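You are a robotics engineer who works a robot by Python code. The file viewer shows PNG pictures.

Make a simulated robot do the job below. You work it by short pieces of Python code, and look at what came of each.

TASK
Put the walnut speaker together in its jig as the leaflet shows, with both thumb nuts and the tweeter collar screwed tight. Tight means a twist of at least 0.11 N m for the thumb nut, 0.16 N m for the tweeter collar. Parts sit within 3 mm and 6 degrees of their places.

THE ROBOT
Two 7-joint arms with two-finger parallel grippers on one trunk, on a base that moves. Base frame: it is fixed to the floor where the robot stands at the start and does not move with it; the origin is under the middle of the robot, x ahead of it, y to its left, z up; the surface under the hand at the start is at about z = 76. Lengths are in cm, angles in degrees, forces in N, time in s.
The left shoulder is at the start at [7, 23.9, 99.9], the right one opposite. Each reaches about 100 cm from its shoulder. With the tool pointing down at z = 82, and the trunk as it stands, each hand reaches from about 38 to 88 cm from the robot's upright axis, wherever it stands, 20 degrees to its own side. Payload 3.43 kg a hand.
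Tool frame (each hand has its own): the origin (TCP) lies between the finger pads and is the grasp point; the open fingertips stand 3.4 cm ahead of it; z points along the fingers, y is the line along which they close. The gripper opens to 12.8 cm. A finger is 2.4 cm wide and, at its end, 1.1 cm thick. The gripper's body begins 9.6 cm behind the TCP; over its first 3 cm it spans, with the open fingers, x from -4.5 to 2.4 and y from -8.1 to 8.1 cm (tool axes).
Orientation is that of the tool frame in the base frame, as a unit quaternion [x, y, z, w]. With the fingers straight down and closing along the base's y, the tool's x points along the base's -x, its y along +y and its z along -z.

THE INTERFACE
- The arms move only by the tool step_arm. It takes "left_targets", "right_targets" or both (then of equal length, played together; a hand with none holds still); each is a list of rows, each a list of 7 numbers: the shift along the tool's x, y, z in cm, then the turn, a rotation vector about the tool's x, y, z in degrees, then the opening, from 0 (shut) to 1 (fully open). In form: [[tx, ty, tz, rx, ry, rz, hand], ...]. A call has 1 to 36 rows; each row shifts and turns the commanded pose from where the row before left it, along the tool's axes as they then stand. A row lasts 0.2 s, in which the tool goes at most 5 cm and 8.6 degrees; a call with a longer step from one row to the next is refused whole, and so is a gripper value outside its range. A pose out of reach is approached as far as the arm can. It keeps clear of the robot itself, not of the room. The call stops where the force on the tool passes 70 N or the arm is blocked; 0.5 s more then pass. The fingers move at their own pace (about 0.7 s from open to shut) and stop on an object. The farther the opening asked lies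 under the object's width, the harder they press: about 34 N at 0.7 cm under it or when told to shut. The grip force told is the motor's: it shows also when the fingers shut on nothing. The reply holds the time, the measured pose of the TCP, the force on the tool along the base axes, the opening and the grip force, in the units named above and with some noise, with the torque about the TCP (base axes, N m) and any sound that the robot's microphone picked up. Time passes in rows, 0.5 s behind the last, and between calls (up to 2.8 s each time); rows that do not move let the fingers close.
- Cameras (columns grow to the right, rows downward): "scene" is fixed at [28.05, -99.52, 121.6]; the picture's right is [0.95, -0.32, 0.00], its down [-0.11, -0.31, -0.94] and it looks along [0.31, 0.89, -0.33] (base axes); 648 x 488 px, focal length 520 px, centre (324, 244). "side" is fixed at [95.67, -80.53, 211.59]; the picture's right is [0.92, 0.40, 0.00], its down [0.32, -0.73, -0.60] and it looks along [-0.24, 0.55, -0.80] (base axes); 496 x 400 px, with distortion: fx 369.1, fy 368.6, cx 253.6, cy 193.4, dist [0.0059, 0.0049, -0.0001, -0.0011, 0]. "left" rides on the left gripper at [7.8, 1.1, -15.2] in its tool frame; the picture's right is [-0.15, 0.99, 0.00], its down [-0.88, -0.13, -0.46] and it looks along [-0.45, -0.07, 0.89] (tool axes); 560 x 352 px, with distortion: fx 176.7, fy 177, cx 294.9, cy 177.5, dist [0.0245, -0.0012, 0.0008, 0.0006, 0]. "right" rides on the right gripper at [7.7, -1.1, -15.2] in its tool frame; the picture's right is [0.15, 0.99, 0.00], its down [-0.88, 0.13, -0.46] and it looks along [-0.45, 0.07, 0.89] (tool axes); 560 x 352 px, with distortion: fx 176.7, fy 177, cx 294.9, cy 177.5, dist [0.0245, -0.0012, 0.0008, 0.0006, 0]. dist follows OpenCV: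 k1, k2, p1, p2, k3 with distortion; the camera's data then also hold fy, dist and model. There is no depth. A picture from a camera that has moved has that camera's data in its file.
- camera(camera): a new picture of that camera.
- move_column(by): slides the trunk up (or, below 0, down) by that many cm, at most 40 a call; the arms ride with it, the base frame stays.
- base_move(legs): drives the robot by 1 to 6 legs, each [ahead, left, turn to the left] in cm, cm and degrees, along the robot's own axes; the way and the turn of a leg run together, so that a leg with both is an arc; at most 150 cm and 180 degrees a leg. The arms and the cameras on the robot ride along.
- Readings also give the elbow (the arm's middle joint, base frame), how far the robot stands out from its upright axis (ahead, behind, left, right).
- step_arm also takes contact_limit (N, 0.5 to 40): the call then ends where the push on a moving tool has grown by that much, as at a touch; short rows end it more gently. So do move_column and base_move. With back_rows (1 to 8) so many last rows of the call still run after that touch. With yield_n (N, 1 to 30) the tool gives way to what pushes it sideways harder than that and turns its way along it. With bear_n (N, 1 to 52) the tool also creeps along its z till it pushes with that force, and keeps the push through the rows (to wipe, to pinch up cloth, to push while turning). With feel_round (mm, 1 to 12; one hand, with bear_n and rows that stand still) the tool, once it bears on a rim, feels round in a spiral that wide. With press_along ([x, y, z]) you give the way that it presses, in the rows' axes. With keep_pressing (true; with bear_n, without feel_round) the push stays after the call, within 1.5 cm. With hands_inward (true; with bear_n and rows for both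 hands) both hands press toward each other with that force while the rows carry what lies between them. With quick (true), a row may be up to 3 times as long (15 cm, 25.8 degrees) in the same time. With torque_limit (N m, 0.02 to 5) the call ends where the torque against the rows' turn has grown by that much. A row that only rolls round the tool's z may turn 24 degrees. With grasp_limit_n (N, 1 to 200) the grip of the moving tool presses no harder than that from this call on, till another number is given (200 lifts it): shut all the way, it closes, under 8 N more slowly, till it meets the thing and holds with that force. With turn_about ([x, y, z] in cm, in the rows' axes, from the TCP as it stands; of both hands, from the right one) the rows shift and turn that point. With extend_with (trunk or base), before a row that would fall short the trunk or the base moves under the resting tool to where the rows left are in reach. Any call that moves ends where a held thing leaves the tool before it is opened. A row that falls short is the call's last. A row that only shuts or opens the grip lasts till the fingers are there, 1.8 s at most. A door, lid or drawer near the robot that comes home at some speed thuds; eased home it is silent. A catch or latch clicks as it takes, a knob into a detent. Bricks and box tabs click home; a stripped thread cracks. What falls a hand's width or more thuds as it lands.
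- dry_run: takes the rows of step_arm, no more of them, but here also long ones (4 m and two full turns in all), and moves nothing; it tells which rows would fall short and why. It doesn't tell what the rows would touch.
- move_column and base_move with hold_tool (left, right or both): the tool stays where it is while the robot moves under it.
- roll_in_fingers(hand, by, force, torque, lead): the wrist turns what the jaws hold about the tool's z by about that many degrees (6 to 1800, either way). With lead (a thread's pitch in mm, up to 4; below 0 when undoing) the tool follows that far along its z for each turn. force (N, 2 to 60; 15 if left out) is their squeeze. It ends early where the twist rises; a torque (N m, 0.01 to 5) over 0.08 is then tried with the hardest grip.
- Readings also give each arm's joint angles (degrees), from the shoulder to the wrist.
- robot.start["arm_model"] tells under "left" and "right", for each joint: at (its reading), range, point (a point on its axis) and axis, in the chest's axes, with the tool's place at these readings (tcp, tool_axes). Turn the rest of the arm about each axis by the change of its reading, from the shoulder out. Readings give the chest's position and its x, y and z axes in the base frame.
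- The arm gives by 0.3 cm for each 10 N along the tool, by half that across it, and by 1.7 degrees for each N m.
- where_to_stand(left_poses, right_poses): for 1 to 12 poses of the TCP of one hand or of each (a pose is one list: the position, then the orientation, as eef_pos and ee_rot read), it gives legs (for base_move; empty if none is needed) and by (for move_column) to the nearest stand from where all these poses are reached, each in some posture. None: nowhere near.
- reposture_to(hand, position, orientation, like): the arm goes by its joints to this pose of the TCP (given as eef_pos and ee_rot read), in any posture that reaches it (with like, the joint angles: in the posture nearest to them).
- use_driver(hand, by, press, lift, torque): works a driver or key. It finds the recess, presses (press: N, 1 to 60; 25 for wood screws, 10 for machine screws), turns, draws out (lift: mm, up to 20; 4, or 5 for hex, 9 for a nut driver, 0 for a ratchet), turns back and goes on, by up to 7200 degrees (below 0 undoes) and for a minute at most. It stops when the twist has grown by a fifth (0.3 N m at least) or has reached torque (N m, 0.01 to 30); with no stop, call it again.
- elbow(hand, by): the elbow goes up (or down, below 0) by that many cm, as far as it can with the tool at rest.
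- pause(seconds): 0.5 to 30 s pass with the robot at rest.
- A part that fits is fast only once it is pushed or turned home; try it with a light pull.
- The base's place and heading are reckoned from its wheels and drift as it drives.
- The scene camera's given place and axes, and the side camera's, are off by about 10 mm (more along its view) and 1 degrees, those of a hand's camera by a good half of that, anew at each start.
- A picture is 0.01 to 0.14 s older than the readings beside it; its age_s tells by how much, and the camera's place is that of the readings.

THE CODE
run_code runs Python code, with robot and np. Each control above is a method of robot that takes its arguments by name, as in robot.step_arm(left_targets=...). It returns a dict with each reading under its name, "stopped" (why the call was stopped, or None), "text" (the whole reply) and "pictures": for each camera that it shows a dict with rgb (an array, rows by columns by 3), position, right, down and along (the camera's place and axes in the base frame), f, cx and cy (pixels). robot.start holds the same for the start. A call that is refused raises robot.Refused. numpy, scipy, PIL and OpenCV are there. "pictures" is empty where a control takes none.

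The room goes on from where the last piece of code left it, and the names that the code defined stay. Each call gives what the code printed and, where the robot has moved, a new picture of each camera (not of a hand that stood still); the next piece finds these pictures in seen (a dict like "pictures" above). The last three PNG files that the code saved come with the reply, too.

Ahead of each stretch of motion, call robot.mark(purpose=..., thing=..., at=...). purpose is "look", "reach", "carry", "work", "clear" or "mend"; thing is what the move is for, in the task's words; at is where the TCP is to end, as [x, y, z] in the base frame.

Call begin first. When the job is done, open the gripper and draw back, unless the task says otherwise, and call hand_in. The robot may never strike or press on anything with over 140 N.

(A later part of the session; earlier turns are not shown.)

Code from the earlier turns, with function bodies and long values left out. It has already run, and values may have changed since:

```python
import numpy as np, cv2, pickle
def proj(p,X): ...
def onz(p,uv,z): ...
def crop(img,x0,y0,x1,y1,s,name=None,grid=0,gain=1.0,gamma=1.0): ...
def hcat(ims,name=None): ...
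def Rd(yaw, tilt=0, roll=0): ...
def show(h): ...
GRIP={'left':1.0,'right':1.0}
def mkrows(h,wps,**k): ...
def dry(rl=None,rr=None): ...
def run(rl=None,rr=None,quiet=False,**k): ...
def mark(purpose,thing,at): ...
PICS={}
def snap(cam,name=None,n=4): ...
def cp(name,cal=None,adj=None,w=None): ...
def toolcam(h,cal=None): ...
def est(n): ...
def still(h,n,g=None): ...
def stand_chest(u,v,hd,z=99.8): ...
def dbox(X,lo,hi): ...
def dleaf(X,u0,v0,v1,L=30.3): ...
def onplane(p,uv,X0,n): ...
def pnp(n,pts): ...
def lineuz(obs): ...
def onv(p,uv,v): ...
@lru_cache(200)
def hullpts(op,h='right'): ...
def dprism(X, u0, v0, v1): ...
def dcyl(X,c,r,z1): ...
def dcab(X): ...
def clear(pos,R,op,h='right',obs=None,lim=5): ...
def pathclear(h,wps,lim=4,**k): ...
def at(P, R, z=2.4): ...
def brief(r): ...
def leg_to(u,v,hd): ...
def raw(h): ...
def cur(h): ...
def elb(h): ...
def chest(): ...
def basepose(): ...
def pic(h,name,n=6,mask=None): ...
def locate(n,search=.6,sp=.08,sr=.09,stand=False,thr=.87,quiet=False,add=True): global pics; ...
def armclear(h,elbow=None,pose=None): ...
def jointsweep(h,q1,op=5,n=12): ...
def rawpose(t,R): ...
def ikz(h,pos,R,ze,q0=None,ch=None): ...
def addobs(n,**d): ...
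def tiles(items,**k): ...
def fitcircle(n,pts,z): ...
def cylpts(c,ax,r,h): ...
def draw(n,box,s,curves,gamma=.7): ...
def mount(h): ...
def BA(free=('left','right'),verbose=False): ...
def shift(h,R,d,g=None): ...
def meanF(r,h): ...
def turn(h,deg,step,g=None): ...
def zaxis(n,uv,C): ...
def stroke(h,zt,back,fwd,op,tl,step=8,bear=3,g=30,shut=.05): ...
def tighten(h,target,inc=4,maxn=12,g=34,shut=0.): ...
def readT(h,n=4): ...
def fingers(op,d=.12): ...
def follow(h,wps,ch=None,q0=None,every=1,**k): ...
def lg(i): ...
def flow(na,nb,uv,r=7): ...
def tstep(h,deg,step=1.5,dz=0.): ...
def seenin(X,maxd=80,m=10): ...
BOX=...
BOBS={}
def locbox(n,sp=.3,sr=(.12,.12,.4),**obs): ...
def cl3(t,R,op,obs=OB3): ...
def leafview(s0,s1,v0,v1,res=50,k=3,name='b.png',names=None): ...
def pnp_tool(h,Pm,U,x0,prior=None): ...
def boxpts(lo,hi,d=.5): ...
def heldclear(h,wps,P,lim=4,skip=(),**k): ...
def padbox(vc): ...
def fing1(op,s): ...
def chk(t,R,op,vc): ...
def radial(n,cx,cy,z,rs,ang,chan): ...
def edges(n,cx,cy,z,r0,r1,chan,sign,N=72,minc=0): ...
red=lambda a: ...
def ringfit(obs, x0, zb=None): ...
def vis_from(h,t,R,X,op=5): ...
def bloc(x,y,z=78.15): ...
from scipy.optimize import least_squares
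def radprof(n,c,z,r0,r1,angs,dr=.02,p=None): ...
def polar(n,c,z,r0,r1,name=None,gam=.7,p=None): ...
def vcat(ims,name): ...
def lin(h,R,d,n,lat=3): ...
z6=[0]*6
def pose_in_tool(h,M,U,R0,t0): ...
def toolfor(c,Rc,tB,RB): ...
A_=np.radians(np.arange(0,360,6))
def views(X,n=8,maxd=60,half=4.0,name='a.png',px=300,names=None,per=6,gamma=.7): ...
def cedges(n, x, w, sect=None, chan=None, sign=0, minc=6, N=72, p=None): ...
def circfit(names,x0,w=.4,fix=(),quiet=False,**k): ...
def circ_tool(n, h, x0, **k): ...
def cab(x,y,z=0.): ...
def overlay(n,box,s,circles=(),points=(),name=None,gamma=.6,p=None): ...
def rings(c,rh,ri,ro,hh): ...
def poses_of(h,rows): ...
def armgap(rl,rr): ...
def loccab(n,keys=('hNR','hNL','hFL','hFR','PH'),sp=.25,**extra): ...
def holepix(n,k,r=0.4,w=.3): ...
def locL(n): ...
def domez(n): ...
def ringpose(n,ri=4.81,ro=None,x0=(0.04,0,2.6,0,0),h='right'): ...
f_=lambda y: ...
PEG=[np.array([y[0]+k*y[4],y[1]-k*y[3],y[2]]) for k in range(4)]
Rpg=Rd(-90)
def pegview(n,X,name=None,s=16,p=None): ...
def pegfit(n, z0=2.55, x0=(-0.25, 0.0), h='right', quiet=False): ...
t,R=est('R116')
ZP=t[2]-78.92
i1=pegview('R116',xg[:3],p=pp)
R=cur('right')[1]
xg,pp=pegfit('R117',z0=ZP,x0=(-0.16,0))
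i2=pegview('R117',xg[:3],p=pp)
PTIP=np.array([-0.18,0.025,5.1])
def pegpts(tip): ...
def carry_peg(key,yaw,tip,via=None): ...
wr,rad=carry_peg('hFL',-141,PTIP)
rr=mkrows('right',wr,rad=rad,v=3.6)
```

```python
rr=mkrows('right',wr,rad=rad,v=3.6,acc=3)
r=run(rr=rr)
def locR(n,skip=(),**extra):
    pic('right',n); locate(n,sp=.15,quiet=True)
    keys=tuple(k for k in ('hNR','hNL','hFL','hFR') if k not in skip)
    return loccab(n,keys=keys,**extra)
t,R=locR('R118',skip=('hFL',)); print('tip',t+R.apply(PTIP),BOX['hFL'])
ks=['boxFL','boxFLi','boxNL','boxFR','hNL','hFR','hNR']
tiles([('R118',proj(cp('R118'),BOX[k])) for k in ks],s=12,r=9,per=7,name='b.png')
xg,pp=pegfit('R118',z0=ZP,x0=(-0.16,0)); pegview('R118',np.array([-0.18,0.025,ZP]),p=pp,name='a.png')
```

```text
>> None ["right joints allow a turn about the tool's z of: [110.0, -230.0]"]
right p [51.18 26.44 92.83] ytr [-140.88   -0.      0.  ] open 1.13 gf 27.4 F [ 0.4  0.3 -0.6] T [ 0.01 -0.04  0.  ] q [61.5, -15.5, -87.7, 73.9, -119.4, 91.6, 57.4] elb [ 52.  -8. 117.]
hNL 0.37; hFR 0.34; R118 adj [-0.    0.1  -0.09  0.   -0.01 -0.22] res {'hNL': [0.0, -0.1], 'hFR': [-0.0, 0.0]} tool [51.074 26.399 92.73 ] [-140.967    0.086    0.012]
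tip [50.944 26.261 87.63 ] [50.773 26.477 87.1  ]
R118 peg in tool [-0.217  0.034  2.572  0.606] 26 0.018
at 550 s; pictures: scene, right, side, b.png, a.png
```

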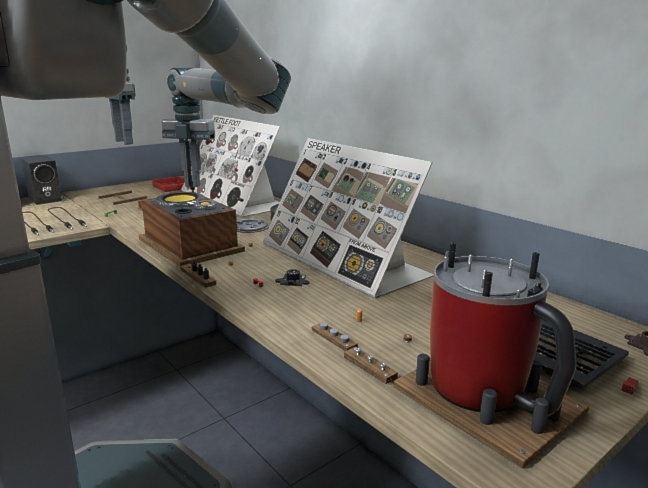

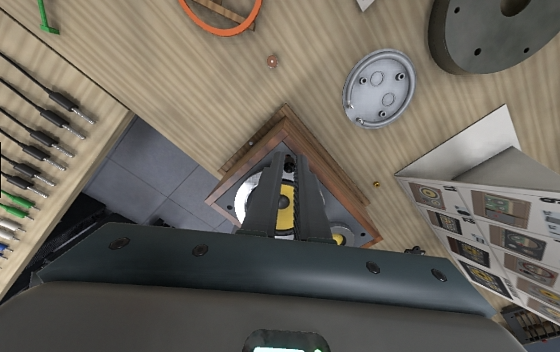

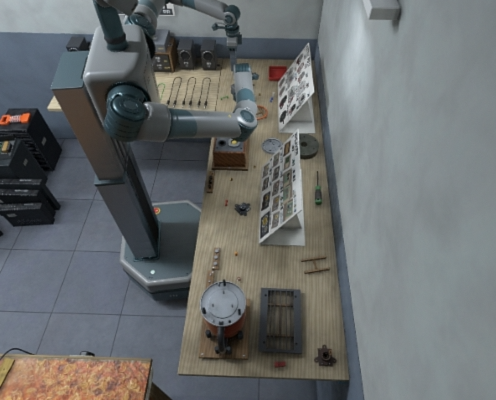

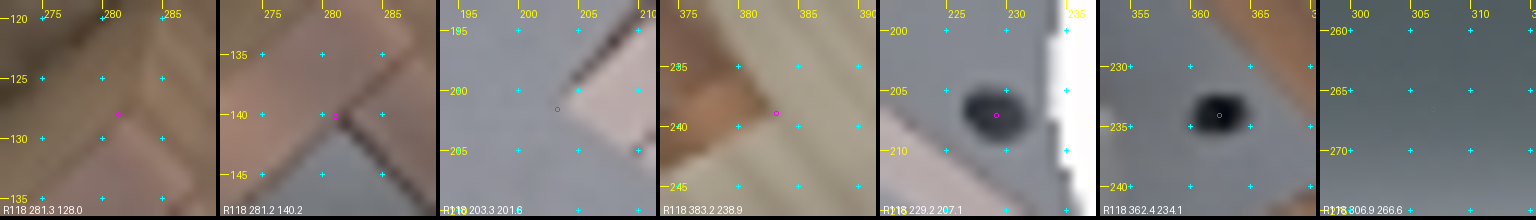

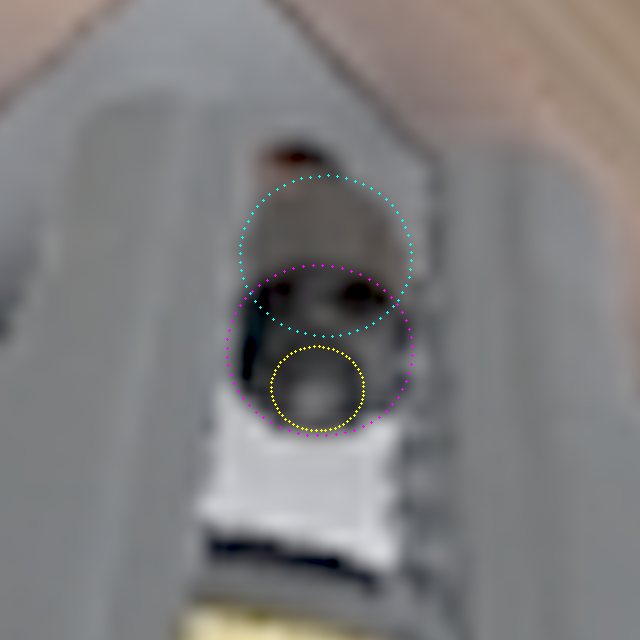

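```python
PTIP=np.array([-0.195,0.03,5.1])
t,R=loccab('R118',keys=('hNL','hFR'),boxFL=(281.5,128.2),boxFLi=(281.4,140.3),boxNL=(203.4,201.6)); tip=t+R.apply(PTIP); print(tip)
d=BOX['hFL']+[0,0,0.22]-tip; d[:2]*=.9
r=run(rr=lin('right',cur('right')[1],d,2,lat=2),quiet=True); show('right')
t,R=locR('R119',skip=('hFL','hNR')); print('tip',t+R.apply(PTIP),BOX['hFL'])
tiles([('R119',proj(cp('R119'),BOX[k])) for k in ks[:4]],s=16,r=7,per=7,name='b.png')
pp['rgb']=PICS['R119']['rgb']; pegview('R119',np.array([-0.195,0.03,ZP]),p=pp,name='a.png')
```

```text
hNL 0.37; hFR 0.34; R118 adj [-0.01  0.13 -0.08 -0.   -0.01 -0.17] res {'hNL': [0.1, -0.1], 'hFR': [-0.1, 0.1], 'boxFL': [0.0, -0.1], 'boxFLi': [-0.1, 0.0], 'boxNL': [-0.0, 0.0]} tool [51.072 26.42  92.74 ] [-140.92     0.088    0.019]
[50.935 26.268 87.641]
right p [50.94 26.61 92.4 ] ytr [-140.88   -0.      0.  ] open 1.13 gf 27.8 F [-0.8 -0.  -0.4] T [-0.01 -0.01 -0.02] q [61.2, -15.9, -87.9, 73.5, -119.6, 91.4, 57.5] elb [ 52.  -8. 117.]
hNL 0.37; hFR 0.37; R119 adj [-0.07  0.04 -0.02  0.01  0.01 -0.01] res {'hNL': [-0.0, 0.0], 'hFR': [-0.0, -0.0]} tool [50.797 26.624 92.461] [-140.83     0.112    0.111]
tip [50.663 26.463 87.361] [50.773 26.477 87.1  ]
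at 551 s; pictures: scene, right, side, b.png, a.png
```

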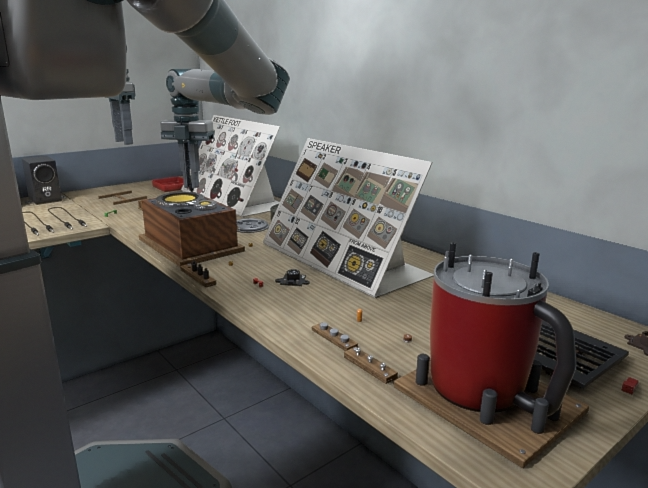

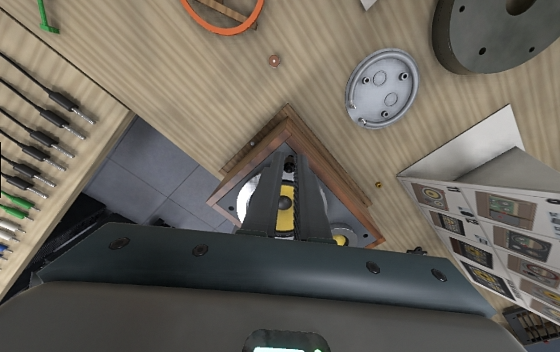

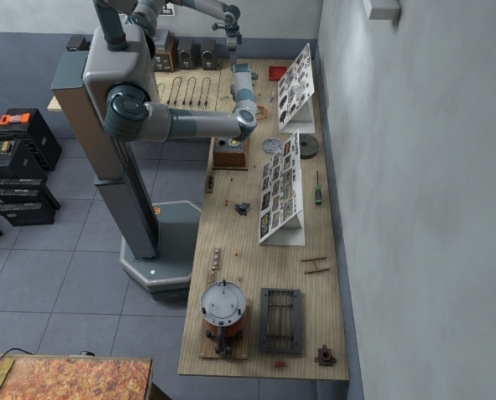

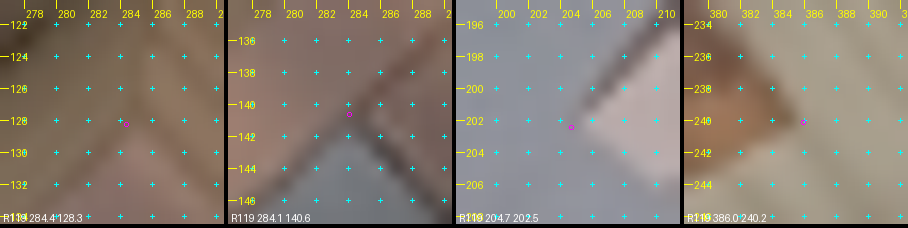

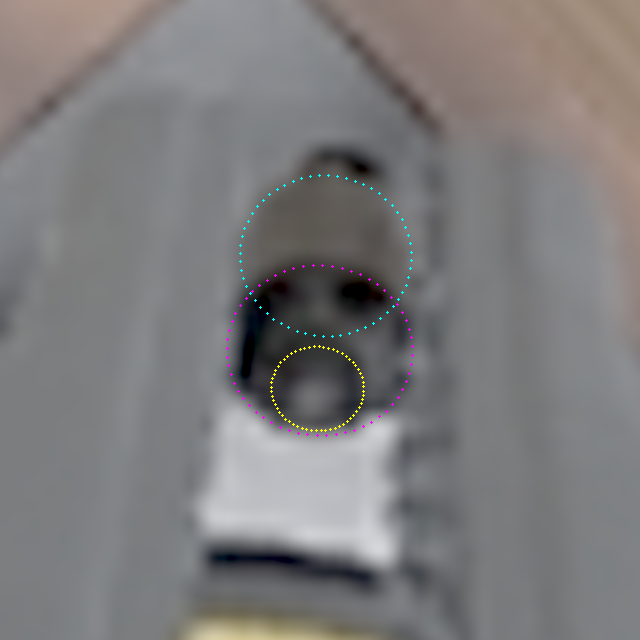

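```python
mark('work','grille peg',BOX['hFL']+[0,0,4.3])
R=cur('right')[1]
r=run(rr=[shift('right',R,np.array([0.06,0.01,0.0]))]+still('right',6),bear_n=6); print([l for l in r['text'].split('\n') if 'heard' in l or 'mean' in l])
t,R=locR('R120',skip=('hFL','hNR')); print('tip',t+R.apply(PTIP),BOX['hFL'])
pp['rgb']=PICS['R120']['rgb']; pegview('R120',np.array([-0.195,0.03,ZP]),p=pp,name='a.png')
```

```text
>> None ["right joints allow a turn about the tool's z of: [100.0, -230.0]"]
right p [50.98 26.62 91.8 ] ytr [-140.88   -0.26    0.02] open 1.13 gf 27.5 F [ 1.1 -3.8  5.5] T [-0.15 -0.05  0.02] q [60.8, -15.8, -88.3, 73.1, -120.0, 90.6, 57.2] elb [ 52.  -8. 117.]
['left_mean force: [0.36, -0.02, -0.02]', 'right_mean force: [1.49, -1.45, 3.21]']
hNL 0.38; hFR 0.36; R120 adj [-0.01 -0.03 -0.11  0.   -0.   -0.04] res {'hNL': [0.0, -0.0], 'hFR': [-0.0, 0.0]} tool [50.904 26.534 91.811] [-140.918   -0.023   -0.023]
tip [50.772 26.391 86.711] [50.773 26.477 87.1  ]
at 552 s; pictures: scene, right, side, a.png
```

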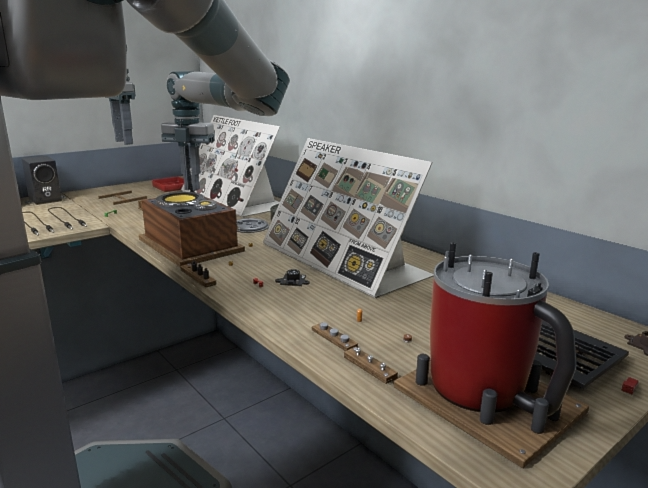

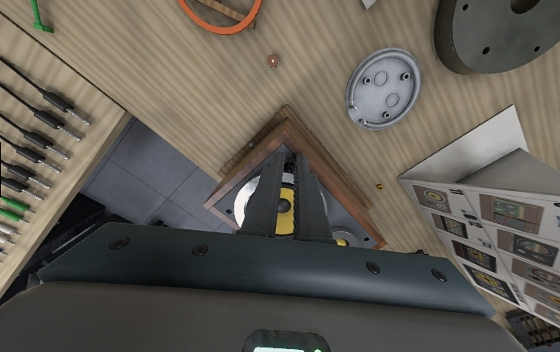

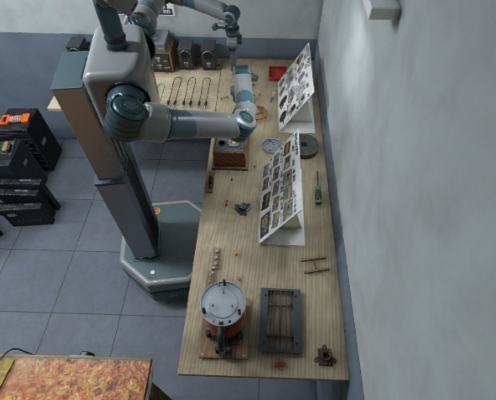

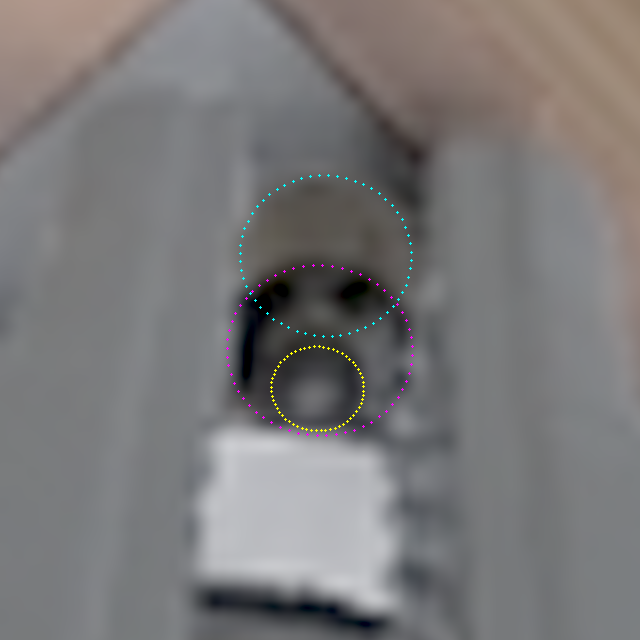

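```python
R=cur('right')[1]
r=run(rr=[shift('right',R,np.array([0.015,-0.05,0.0]))]+still('right',5),bear_n=11); print([l for l in r['text'].split('\n') if 'heard' in l or 'mean' in l])
t,R=locR('R121',skip=('hFL','hNR')); print('tip',t+R.apply(PTIP),BOX['hFL'])
pp['rgb']=PICS['R121']['rgb']; pegview('R121',np.array([-0.195,0.03,ZP]),p=pp,name='a.png')
```

```text
>> None ["right joints allow a turn about the tool's z of: [100.0, -230.0]"]
right p [50.95 26.62 91.53] ytr [-140.78   -0.27   -0.24] open 1.13 gf 27.2 F [ 0.1 -2.1 10.7] T [-0.15  0.02  0.  ] q [60.6, -15.7, -88.4, 72.9, -120.1, 90.2, 56.9] elb [ 51.  -8. 117.]
['left_mean force: [-0.06, -0.31, 0.03]', 'right_mean force: [1.5, -1.03, 8.67]']
hNL 0.38; hFR 0.36; R121 adj [-0.05 -0.06 -0.13 -0.   -0.   -0.09] res {'hNL': [0.1, -0.0], 'hFR': [-0.1, 0.0]} tool [50.878 26.502 91.584] [-140.814   -0.19    -0.205]
tip [50.747 26.38  86.483] [50.773 26.477 87.1  ]
at 554 s; pictures: scene, side, a.png
```

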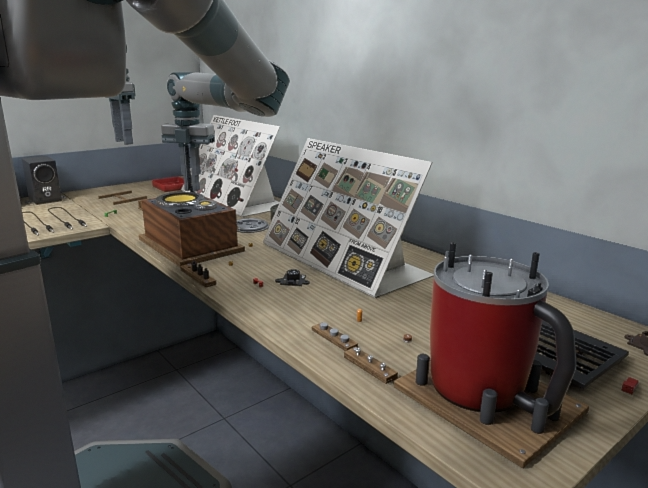

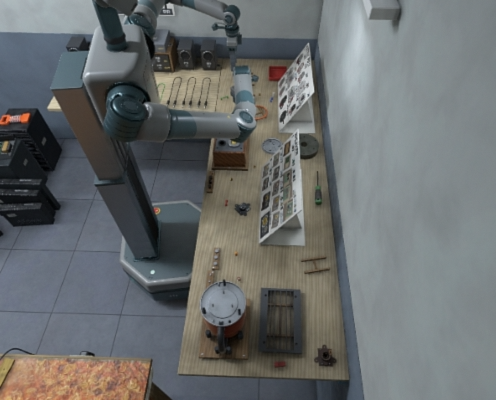

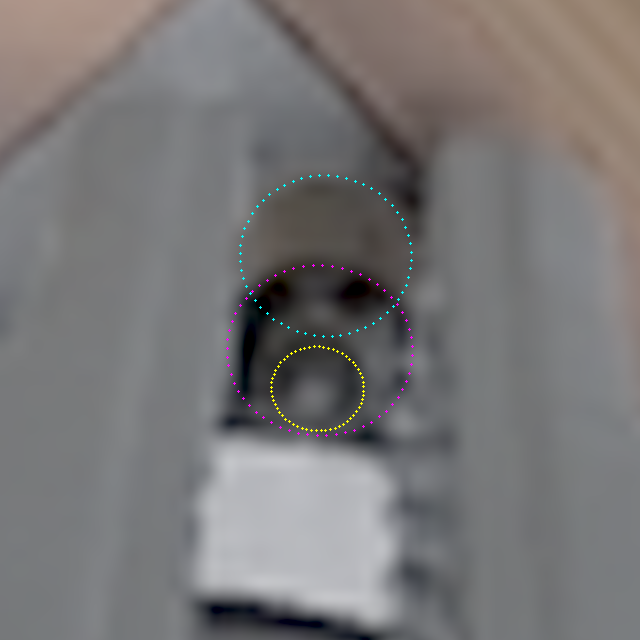

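```python
r=run(rr=still('right',5),bear_n=18); print([l for l in r['text'].split('\n') if 'heard' in l or 'mean' in l])
t,R=locR('R122',skip=('hFL','hNR')); print('tip',t+R.apply(PTIP),BOX['hFL'])
pp['rgb']=PICS['R122']['rgb']; pegview('R122',np.array([-0.195,0.03,ZP]),p=pp,name='a.png')
```

```text
>> None ["right joints allow a turn about the tool's z of: [100.0, -230.0]", 'heard: snap']
right p [50.92 26.6  91.13] ytr [-140.88   -0.37   -0.18] open 1.13 gf 26.8 F [ 0.6 -2.9 16.5] T [-0.18  0.05  0.02] q [60.4, -15.8, -88.6, 72.3, -120.3, 89.8, 56.6] elb [ 51.  -8. 116.]
['left_mean force: [-0.03, -0.14, -0.21]', 'right_mean force: [1.27, -1.53, 11.69]', 'heard: snap']
hNL 0.38; hFR 0.36; R122 adj [-0.    0.05 -0.1   0.01 -0.01 -0.11] res {'hNL': [0.0, -0.0], 'hFR': [-0.0, 0.0]} tool [50.887 26.518 91.189] [-140.922   -0.211   -0.207]
tip [50.758 26.398 86.089] [50.773 26.477 87.1  ]
at 555 s; pictures: scene, right, side, a.png
```

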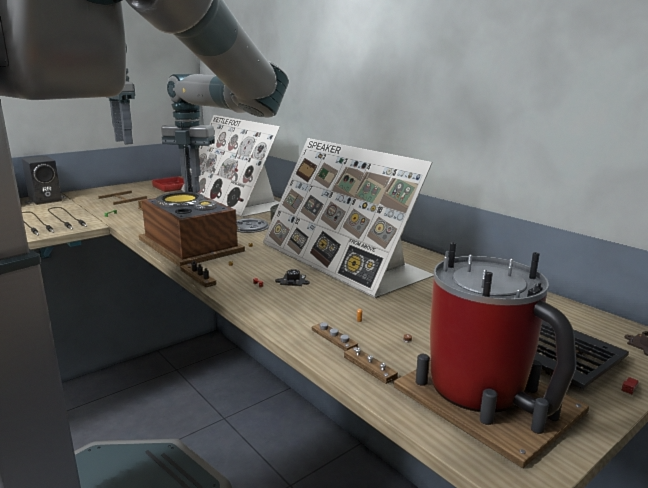

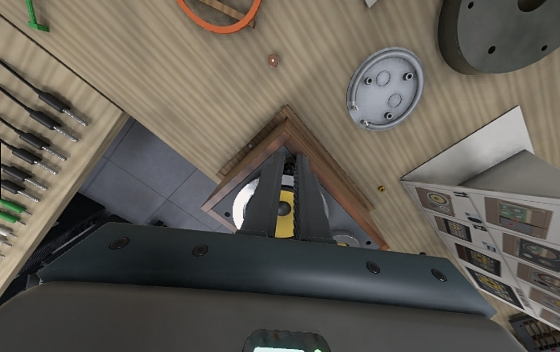

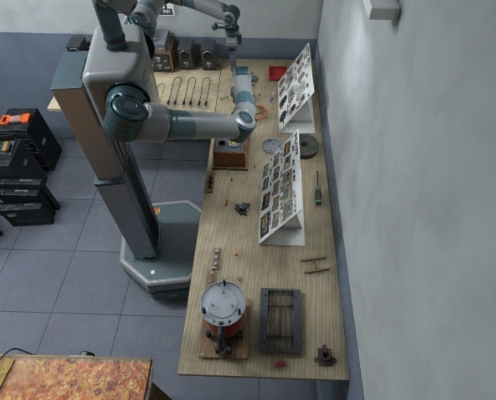

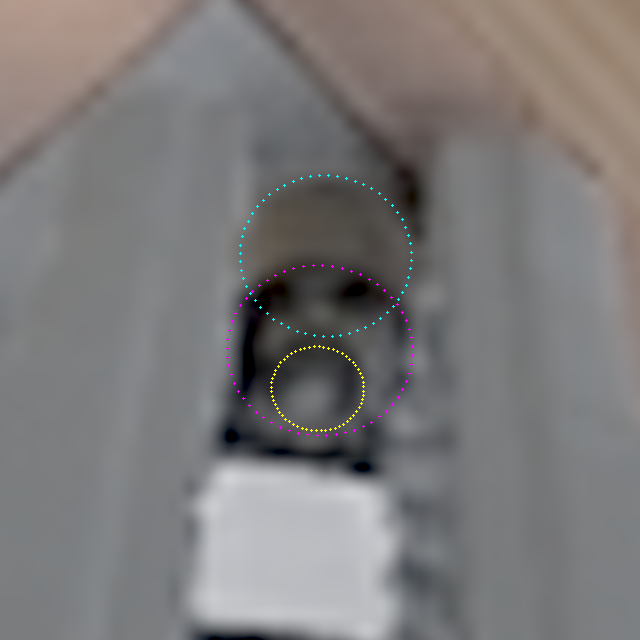

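```python
def release_peg(unload=.35):
    t,R=cur('right'); mark('clear','grille peg',t+[0,0,2.5]); o=2.3/12.8
    r=run(rr=[[0,0,-unload,0,0,0,GRIP['right']],z6+[o],[0,0,-1.0,0,0,0,o],[0,0,-1.5,0,0,0,o]]); print([l for l in r['text'].split('\n') if 'heard' in l])
def goto_peg(k,xoff,depth):
    t,R=cur('right'); P_=PEG[k]+[0,-xoff,-depth+3.4]; mark('reach','grille peg',P_)
    wr=[(t+[0,0,1.0],R,None),(np.array([P_[0]+1,min(P_[1]+2.0,3),94.8]),Rpg,None),(P_+[0,0,7],Rpg,None),(P_+[0,0,2.2],Rpg,None)]
    print(pathclear('right',wr,rad=2.5)); r=run(rr=mkrows('right',wr,rad=2.5,acc=2)); return P_
release_peg()
t,R=locR('R123',skip=('hFL','hNR'))
i1=pegview('R123',BOX['hFL']+[0,0,1.55])
P1=goto_peg(1,-0.25,0.85)
pic('right','R124'); locate('R124',sp=.15); t,R=est('R124')
xg,pp=pegfit('R124',z0=t[2]-78.92,x0=R.inv().apply(PEG[1]-t)[:2]); print('peg at',t+R.apply(xg[:3]),PEG[1])
hcat([i1,pegview('R124',xg[:3],p=pp)],'a.png')
```

```text
>> None ["right joints allow a turn about the tool's z of: [110.0, -230.0]"]
right p [50.94 26.62 93.24] ytr [-140.88   -0.27   -0.24] open 2.26 gf 0.0 F [-1.1  0.5 -0.8] T [-0.    0.04 -0.02] q [61.9, -15.6, -87.6, 74.5, -119.0, 91.7, 58.0] elb [ 52.  -8. 117.]
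[]
hNL 0.38; hFR 0.35; R123 adj [-0.14 -0.01 -0.08  0.01  0.01 -0.1 ] res {'hNL': [0.0, 0.0], 'hFR': [-0.1, 0.0]} tool [50.811 26.573 93.23 ] [-140.841   -0.025   -0.198]
{'cab': (3.2, 'finger', [51.0, 26.0, 94.0])}
>> None ["right joints allow a turn about the tool's z of: [170.0, -240.0]"]
right p [36.62 -0.66 83.82] ytr [-90.2    0.16  -0.03] open 2.26 gf 0.1 F [ 0.7 -0.4 -0.7] T [ 0.    0.03 -0.01] q [54.9, 14.4, -110.0, 123.3, -134.0, 87.6, 34.4] elb [ 53. -30. 111.]
R124 12 pts, med px 0.64 adj [ 0.011 -0.101 -0.088 -0.018  0.014 -0.005] tool [36.754 -0.875 83.834] [-90.092   0.183  -0.117] 
R124 peg in tool [-0.239  0.139  4.914  0.631] 27 0.002
peg at [36.882 -1.13  78.921] [36.876 -1.097 78.931]
at 560 s; pictures: scene, right, side, a.png
```

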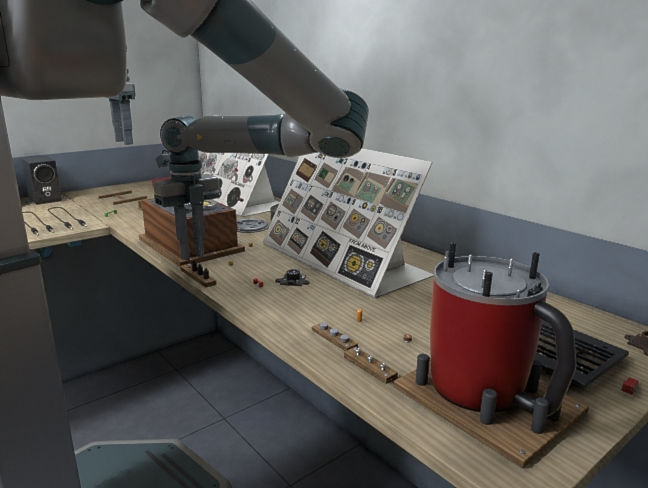

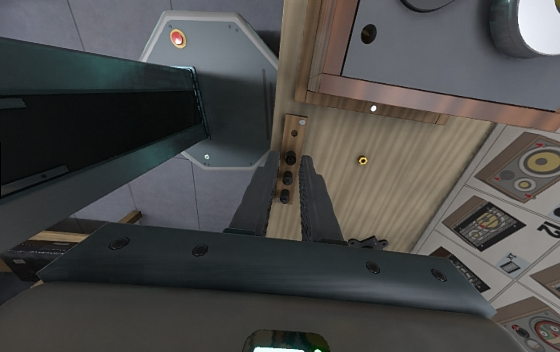

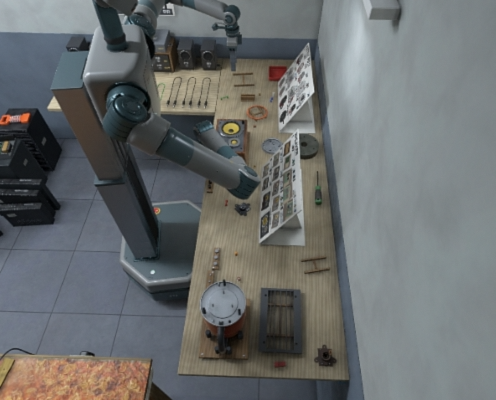

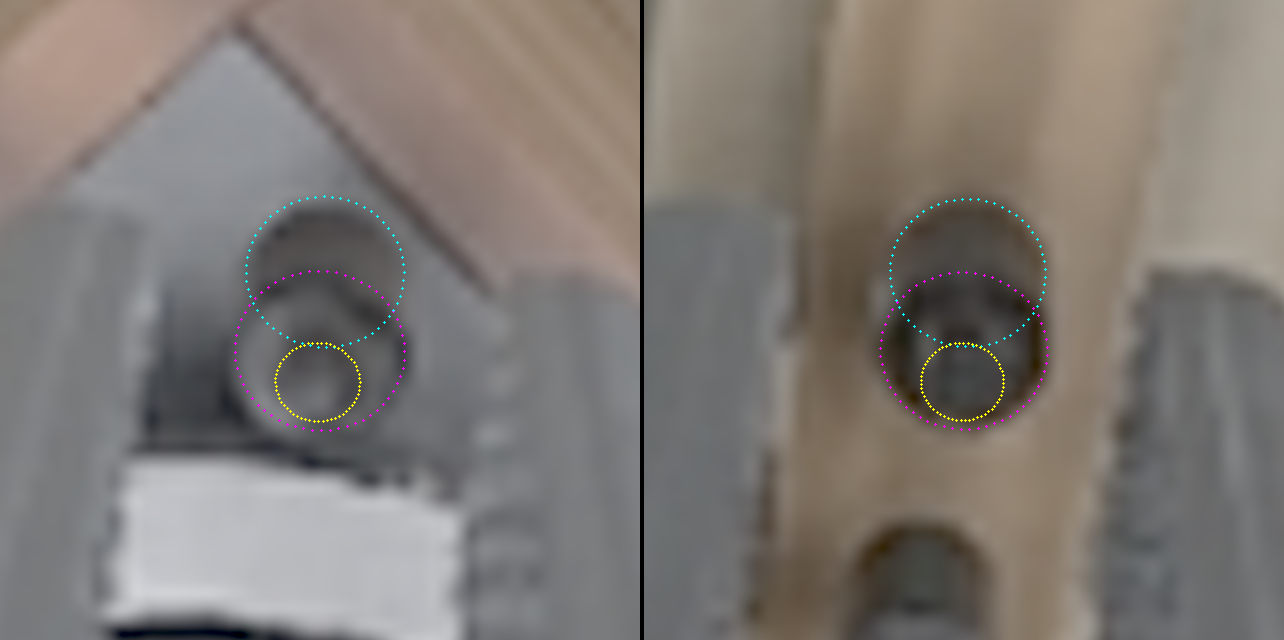

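```python
def down_on_peg(xg,xoff,depth,n,k):
    R=cur('right')[1]; d=R.apply([xg[0]-xoff,xg[1]-0.02,0])*.85; d[2]=-(xg[2]-(3.4-depth))
    r=run(rr=lin('right',R,d,4,lat=2),contact_limit=5,quiet=True); show('right')
    pic('right',n); locate(n,sp=.15); t,R=est(n)
    x,pp=pegfit(n,z0=t[2]-78.92,x0=(xoff,0)); pegview(n,x[:3],name='a.png',p=pp); return x
xg=down_on_peg(xg,-0.22,0.8,'R125',1)
```

```text
right p [36.77 -0.72 81.51] ytr [-90.2    0.16  -0.03] open 2.26 gf 0.1 F [-0.2 -0.3  0.8] T [ 0.01 -0.   -0.01] q [53.4, 14.7, -111.2, 120.4, -136.0, 85.4, 32.9] elb [ 53. -31. 110.]
R125 8 pts, med px 0.99 adj [ 0.007 -0.065 -0.034  0.024  0.007 -0.03 ] tool [36.811 -0.984 81.567] [-90.112   0.164  -0.056] 
R125 peg in tool [-0.127  0.065  2.647  0.624] 26 0.019
at 561 s; pictures: scene, right, side, a.png
```

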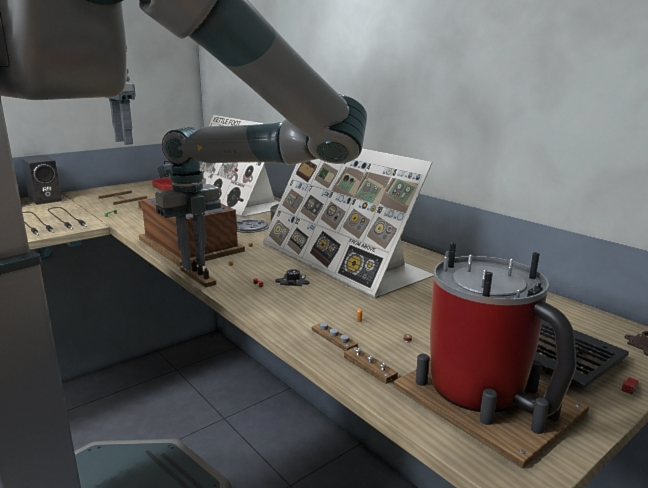

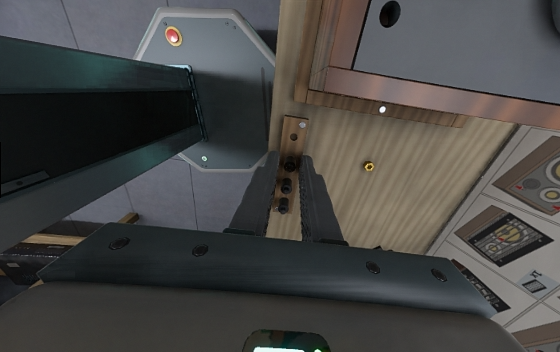

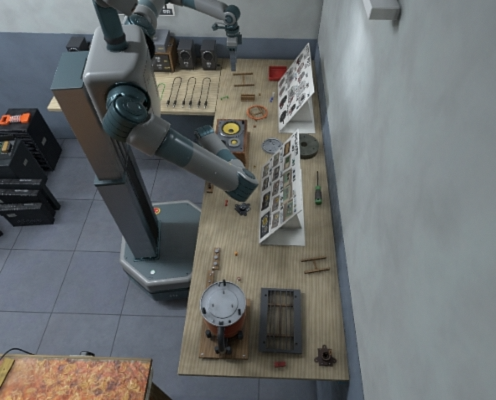

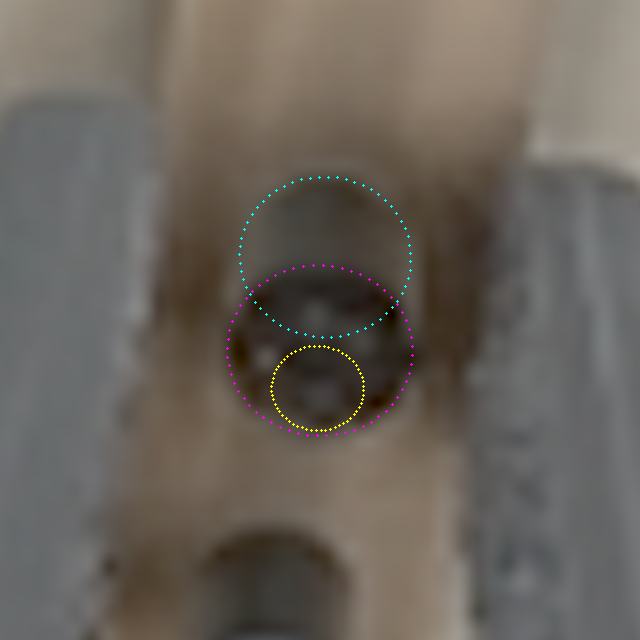

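```python
def grip_peg(dx,dy,dz,n,key):
    r=run(rr=[[dx,dy,dz,0,0,0,GRIP['right']],z6+[0.3/12.8],z6+[0.3/12.8]],grasp_limit_n=30,quiet=True); show('right')
    pic('right',n); locate(n,sp=.15); t,R=est(n); z=t[2]-78.92
    x,pp=pegfit(n,z0=z,x0=(-0.16,0)); i1=pegview(n,x[:3],p=pp)
    mark('carry','grille peg',BOX[key]+[0,0,4.1]); R=cur('right')[1]
    r=run(rr=[shift('right',R,np.array([0,0,d])) for d in (.4,.7,.9,.6)])
    pic('right',n+'b'); x2,pp=pegfit(n+'b',z0=z,x0=(-0.16,0)); hcat([i1,pegview(n+'b',x2[:3],p=pp)],'a.png'); return (x+x2)/2
xg=grip_peg(0.07,0.03,0.03,'R126','hNL')
```

```text
right p [36.81 -0.71 81.47] ytr [-90.2    0.22  -0.13] open 1.15 gf 27.6 F [1.2 0.7 0.2] T [ 0.01 -0.05 -0.02] q [53.4, 14.7, -111.1, 120.3, -135.9, 85.4, 32.8] elb [ 53. -31. 110.]
R126 8 pts, med px 0.93 adj [ 0.005 -0.069 -0.036  0.022  0.007 -0.029] tool [36.837 -0.973 81.527] [-90.125   0.255  -0.083] 
R126 peg in tool [-0.169  0.019  2.607  0.606] 26 0.02
>> None ["right joints allow a turn about the tool's z of: [170.0, -240.0]"]
right p [36.72 -0.81 84.06] ytr [-90.2    0.22  -0.13] open 1.15 gf 27.6 F [ 0.  -0.2 -0.3] T [0.03 0.01 0.  ] q [54.9, 14.5, -109.5, 123.5, -133.6, 88.1, 34.2] elb [ 54. -30. 111.]
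R126b peg in tool [-0.133  0.014  2.607  0.609] 26 0.023
at 563 s; pictures: scene, right, side, a.png
```

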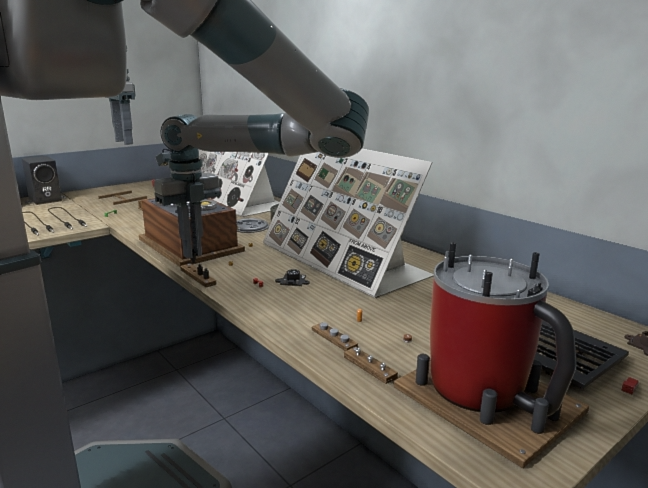

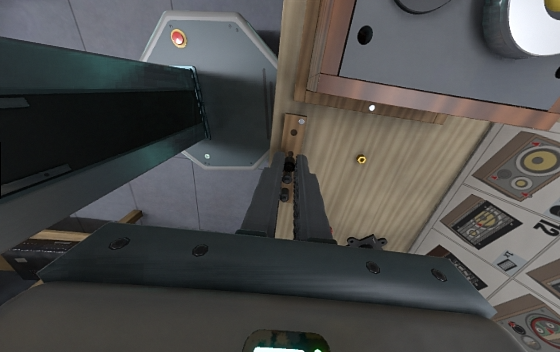

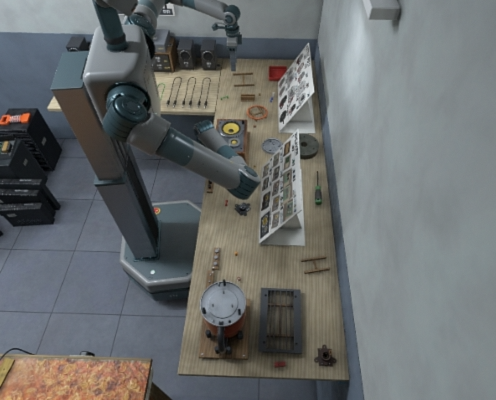

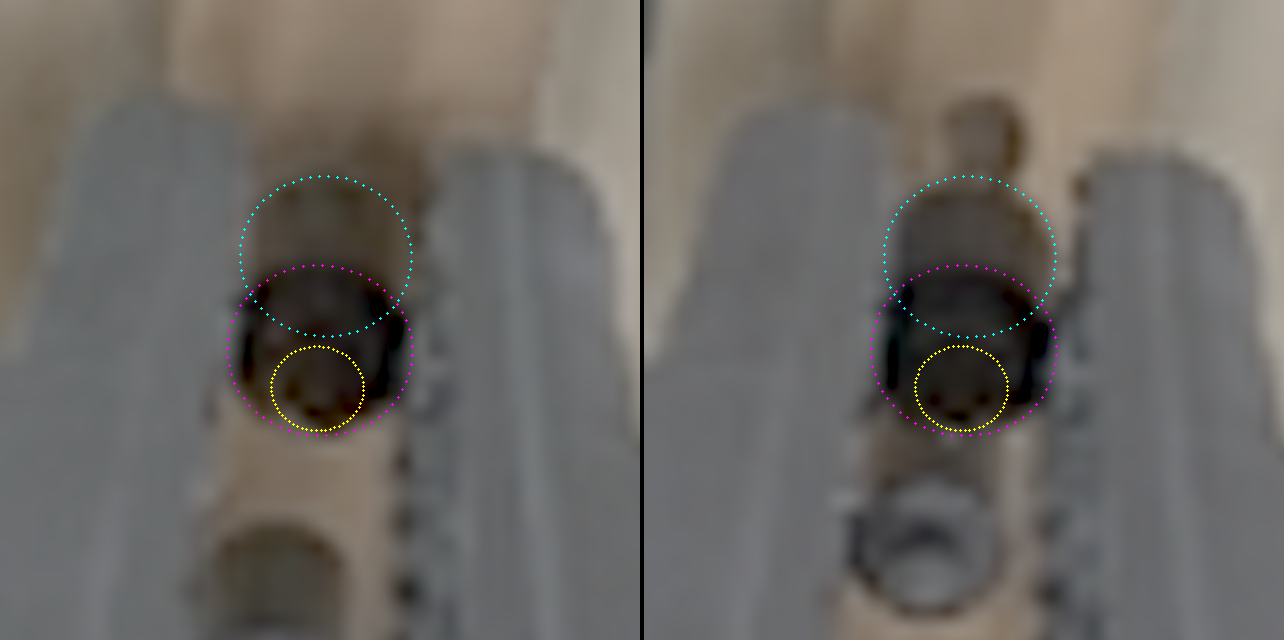

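```python
PTIP=np.array([-0.15,0.01,5.0]); ZP=xg[2]
wr,rad=carry_peg('hNL',-39,PTIP); rr=mkrows('right',wr,rad=rad,v=3.6,acc=3); print(armgap(still('left',1),rr)); follow('right',wr,rad=rad,every=5)
r=run(rr=rr)
t,R=locR('R127',skip=('hNL','hFL')); print('tip',t+R.apply(PTIP),BOX['hNL'])
ks=['boxNL','boxNLi','boxNR','boxFL','hNR','hFR']
tiles([('R127',proj(cp('R127'),BOX[k])) for k in ks],s=16,r=7,per=7,name='b.png')
pp['rgb']=PICS['R127']['rgb']; pegview('R127',np.array([PTIP[0],PTIP[1],ZP]),p=pp,name='a.png')
```

```text
{'cab': (2.1, 'finger', [39.0, 27.0, 93.0])} {'table': (3.8, [37.0, -1.0, 85.0]), 'cab': (0.8, [39.0, 27.0, 93.0])}
(np.float64(15.5), 12, 15)
0 [37. -1. 85.] [  56.   14. -109.  125. -132.   89.   35.] e0.0 [ 54. -30. 112.] {}
5 [38.  9. 95.] [  66.    0. -101.  120. -116.   93.   21.] e0.0 [ 57. -19. 118.] {}
10 [39. 27. 94.] [  69.  -20. -101.   86. -110.   85.  -24.] e0.0 [ 52.  -5. 121.] {}
11 [39. 27. 93.] [  68.  -20. -102.   85. -111.   84.  -24.] e0.0 [ 52.  -5. 121.] {}
>> None ["right joints allow a turn about the tool's z of: [140.0, -150.0]"]
right p [39.47 26.54 92.68] ytr [-38.83  -0.05   0.34] open 1.15 gf 27.9 F [ 0.2 -0.6 -0.3] T [-0.01  0.02 -0.02] q [68.4, -19.6, -102.9, 86.8, -110.7, 83.6, -23.2] elb [ 52.  -5. 121.]
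hNR 0.37; R127 adj [-0.05 -0.02  0.   -0.    0.   -0.05] res {'hNR': [-0.0, -0.0]} tool [39.569 26.522 92.684] [-38.787   0.092   0.44 ]
tip [39.722 26.46  87.685] [39.593 26.553 87.1  ]
at 567 s; pictures: scene, right, side, b.png, a.png
```

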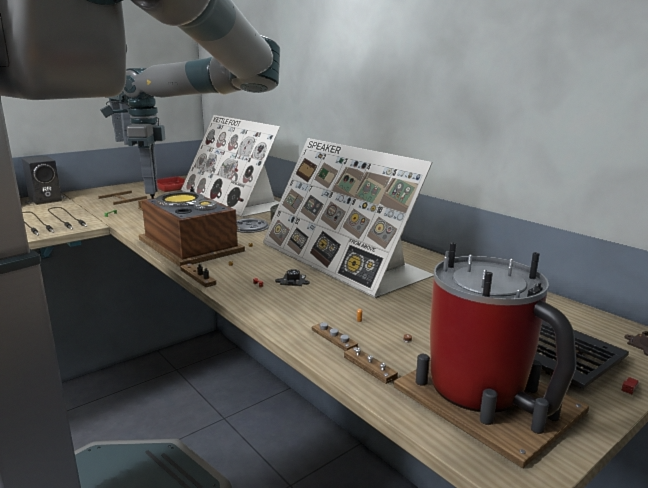

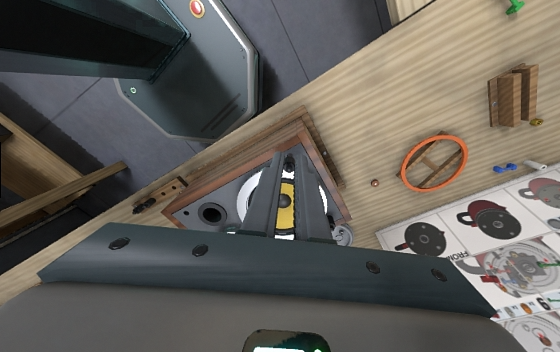

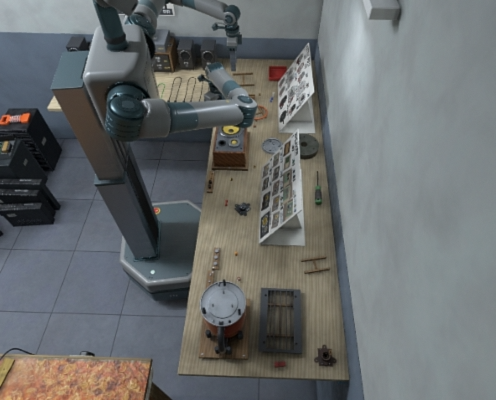

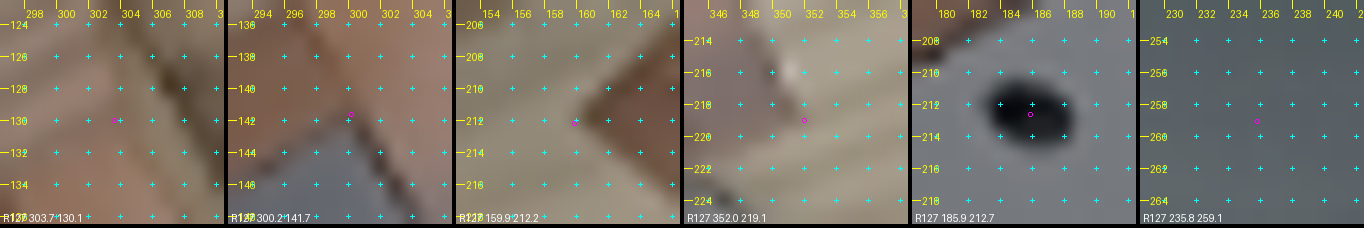

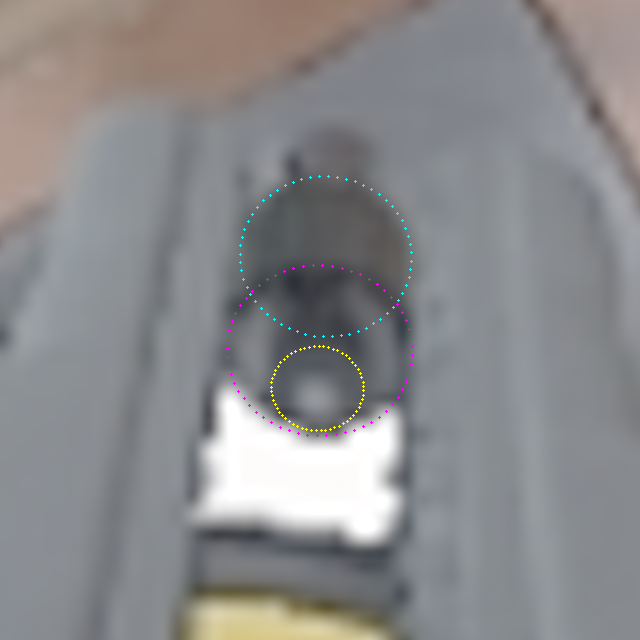

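```python
t,R=loccab('R127',keys=('hNR',),boxNL=(303.7,130.1),boxNLi=(300.2,141.8),boxNR=(159.9,212.1),boxFL=(351.7,219.0)); tip=t+R.apply(PTIP); print(tip)
d=BOX['hNL']+[0,0,0.25]-tip; d[:2]*=.8
r=run(rr=lin('right',cur('right')[1],d,2,lat=2),quiet=True); show('right')
def track(n0,n1,keys):
    # carry hand-picked corner pixels from one picture to the next
    o={}
    for k in keys:
        u0=np.array(BOBS[n0][k],float); g_=proj(cp(n1),BOX[k])-proj(cp(n0),BOX[k])
        A=cv2.getRectSubPix(PICS[n0]['rgb'].astype(np.float32),(13,13),tuple(map(float,u0))); 
        best=None; A4=cv2.resize(A,None,fx=4,fy=4,interpolation=cv2.INTER_CUBIC)
        B=cv2.getRectSubPix(PICS[n1]['rgb'].astype(np.float32),(19,19),tuple(map(float,u0+g_))); B4=cv2.resize(B,None,fx=4,fy=4,interpolation=cv2.INTER_CUBIC)
        C=cv2.matchTemplate(B4,A4,cv2.TM_CCOEFF_NORMED); j,i=np.unravel_index(C.argmax(),C.shape)
        if C.max()>.85: o[k]=tuple(u0+g_+(np.array([i,j])-12)/4)
    return o
def locT(n0,n1,keys,holes):
    pic('right',n1); locate(n1,sp=.15,quiet=True); return loccab(n1,keys=holes,**track(n0,n1,keys))
KS=['boxNL','boxNLi','boxNR','boxFL']
t,R=locT('R127','R128',KS,('hNR',)); print('tip',t+R.apply(PTIP),BOX['hNL'])
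pp['rgb']=PICS['R128']['rgb']; pegview('R128',np.array([PTIP[0],PTIP[1],ZP]),p=pp,name='a.png')
```

```text
hNR 0.37; R127 adj [-0.07 -0.02  0.03  0.02 -0.01  0.01] res {'hNR': [-0.0, -0.1], 'boxNL': [-0.1, 0.1], 'boxNLi': [-0.0, -0.0], 'boxNR': [0.0, 0.0], 'boxFL': [0.1, 0.1]} tool [39.555 26.533 92.712] [-38.722   0.091   0.462]
[39.71  26.474 87.713]
right p [39.35 26.69 92.32] ytr [-38.83   0.06   0.36] open 1.15 gf 27.7 F [ 0.6  0.5 -0.1] T [-0.05  0.01 -0.02] q [68.1, -19.8, -103.2, 86.5, -110.9, 83.5, -23.2] elb [ 52.  -5. 121.]
hNR 0.36; R128 adj [-0.16 -0.03  0.05  0.06 -0.05  0.06] res {'hNR': [-0.0, -0.2], 'boxNL': [-0.2, 0.2], 'boxNLi': [-0.1, -0.4], 'boxNR': [0.2, 0.0], 'boxFL': [0.2, 0.5]} tool [39.441 26.605 92.395] [-38.745   0.186   0.438]
tip [39.601 26.539 87.396] [39.593 26.553 87.1  ]
at 567 s; pictures: scene, right, side, a.png
```

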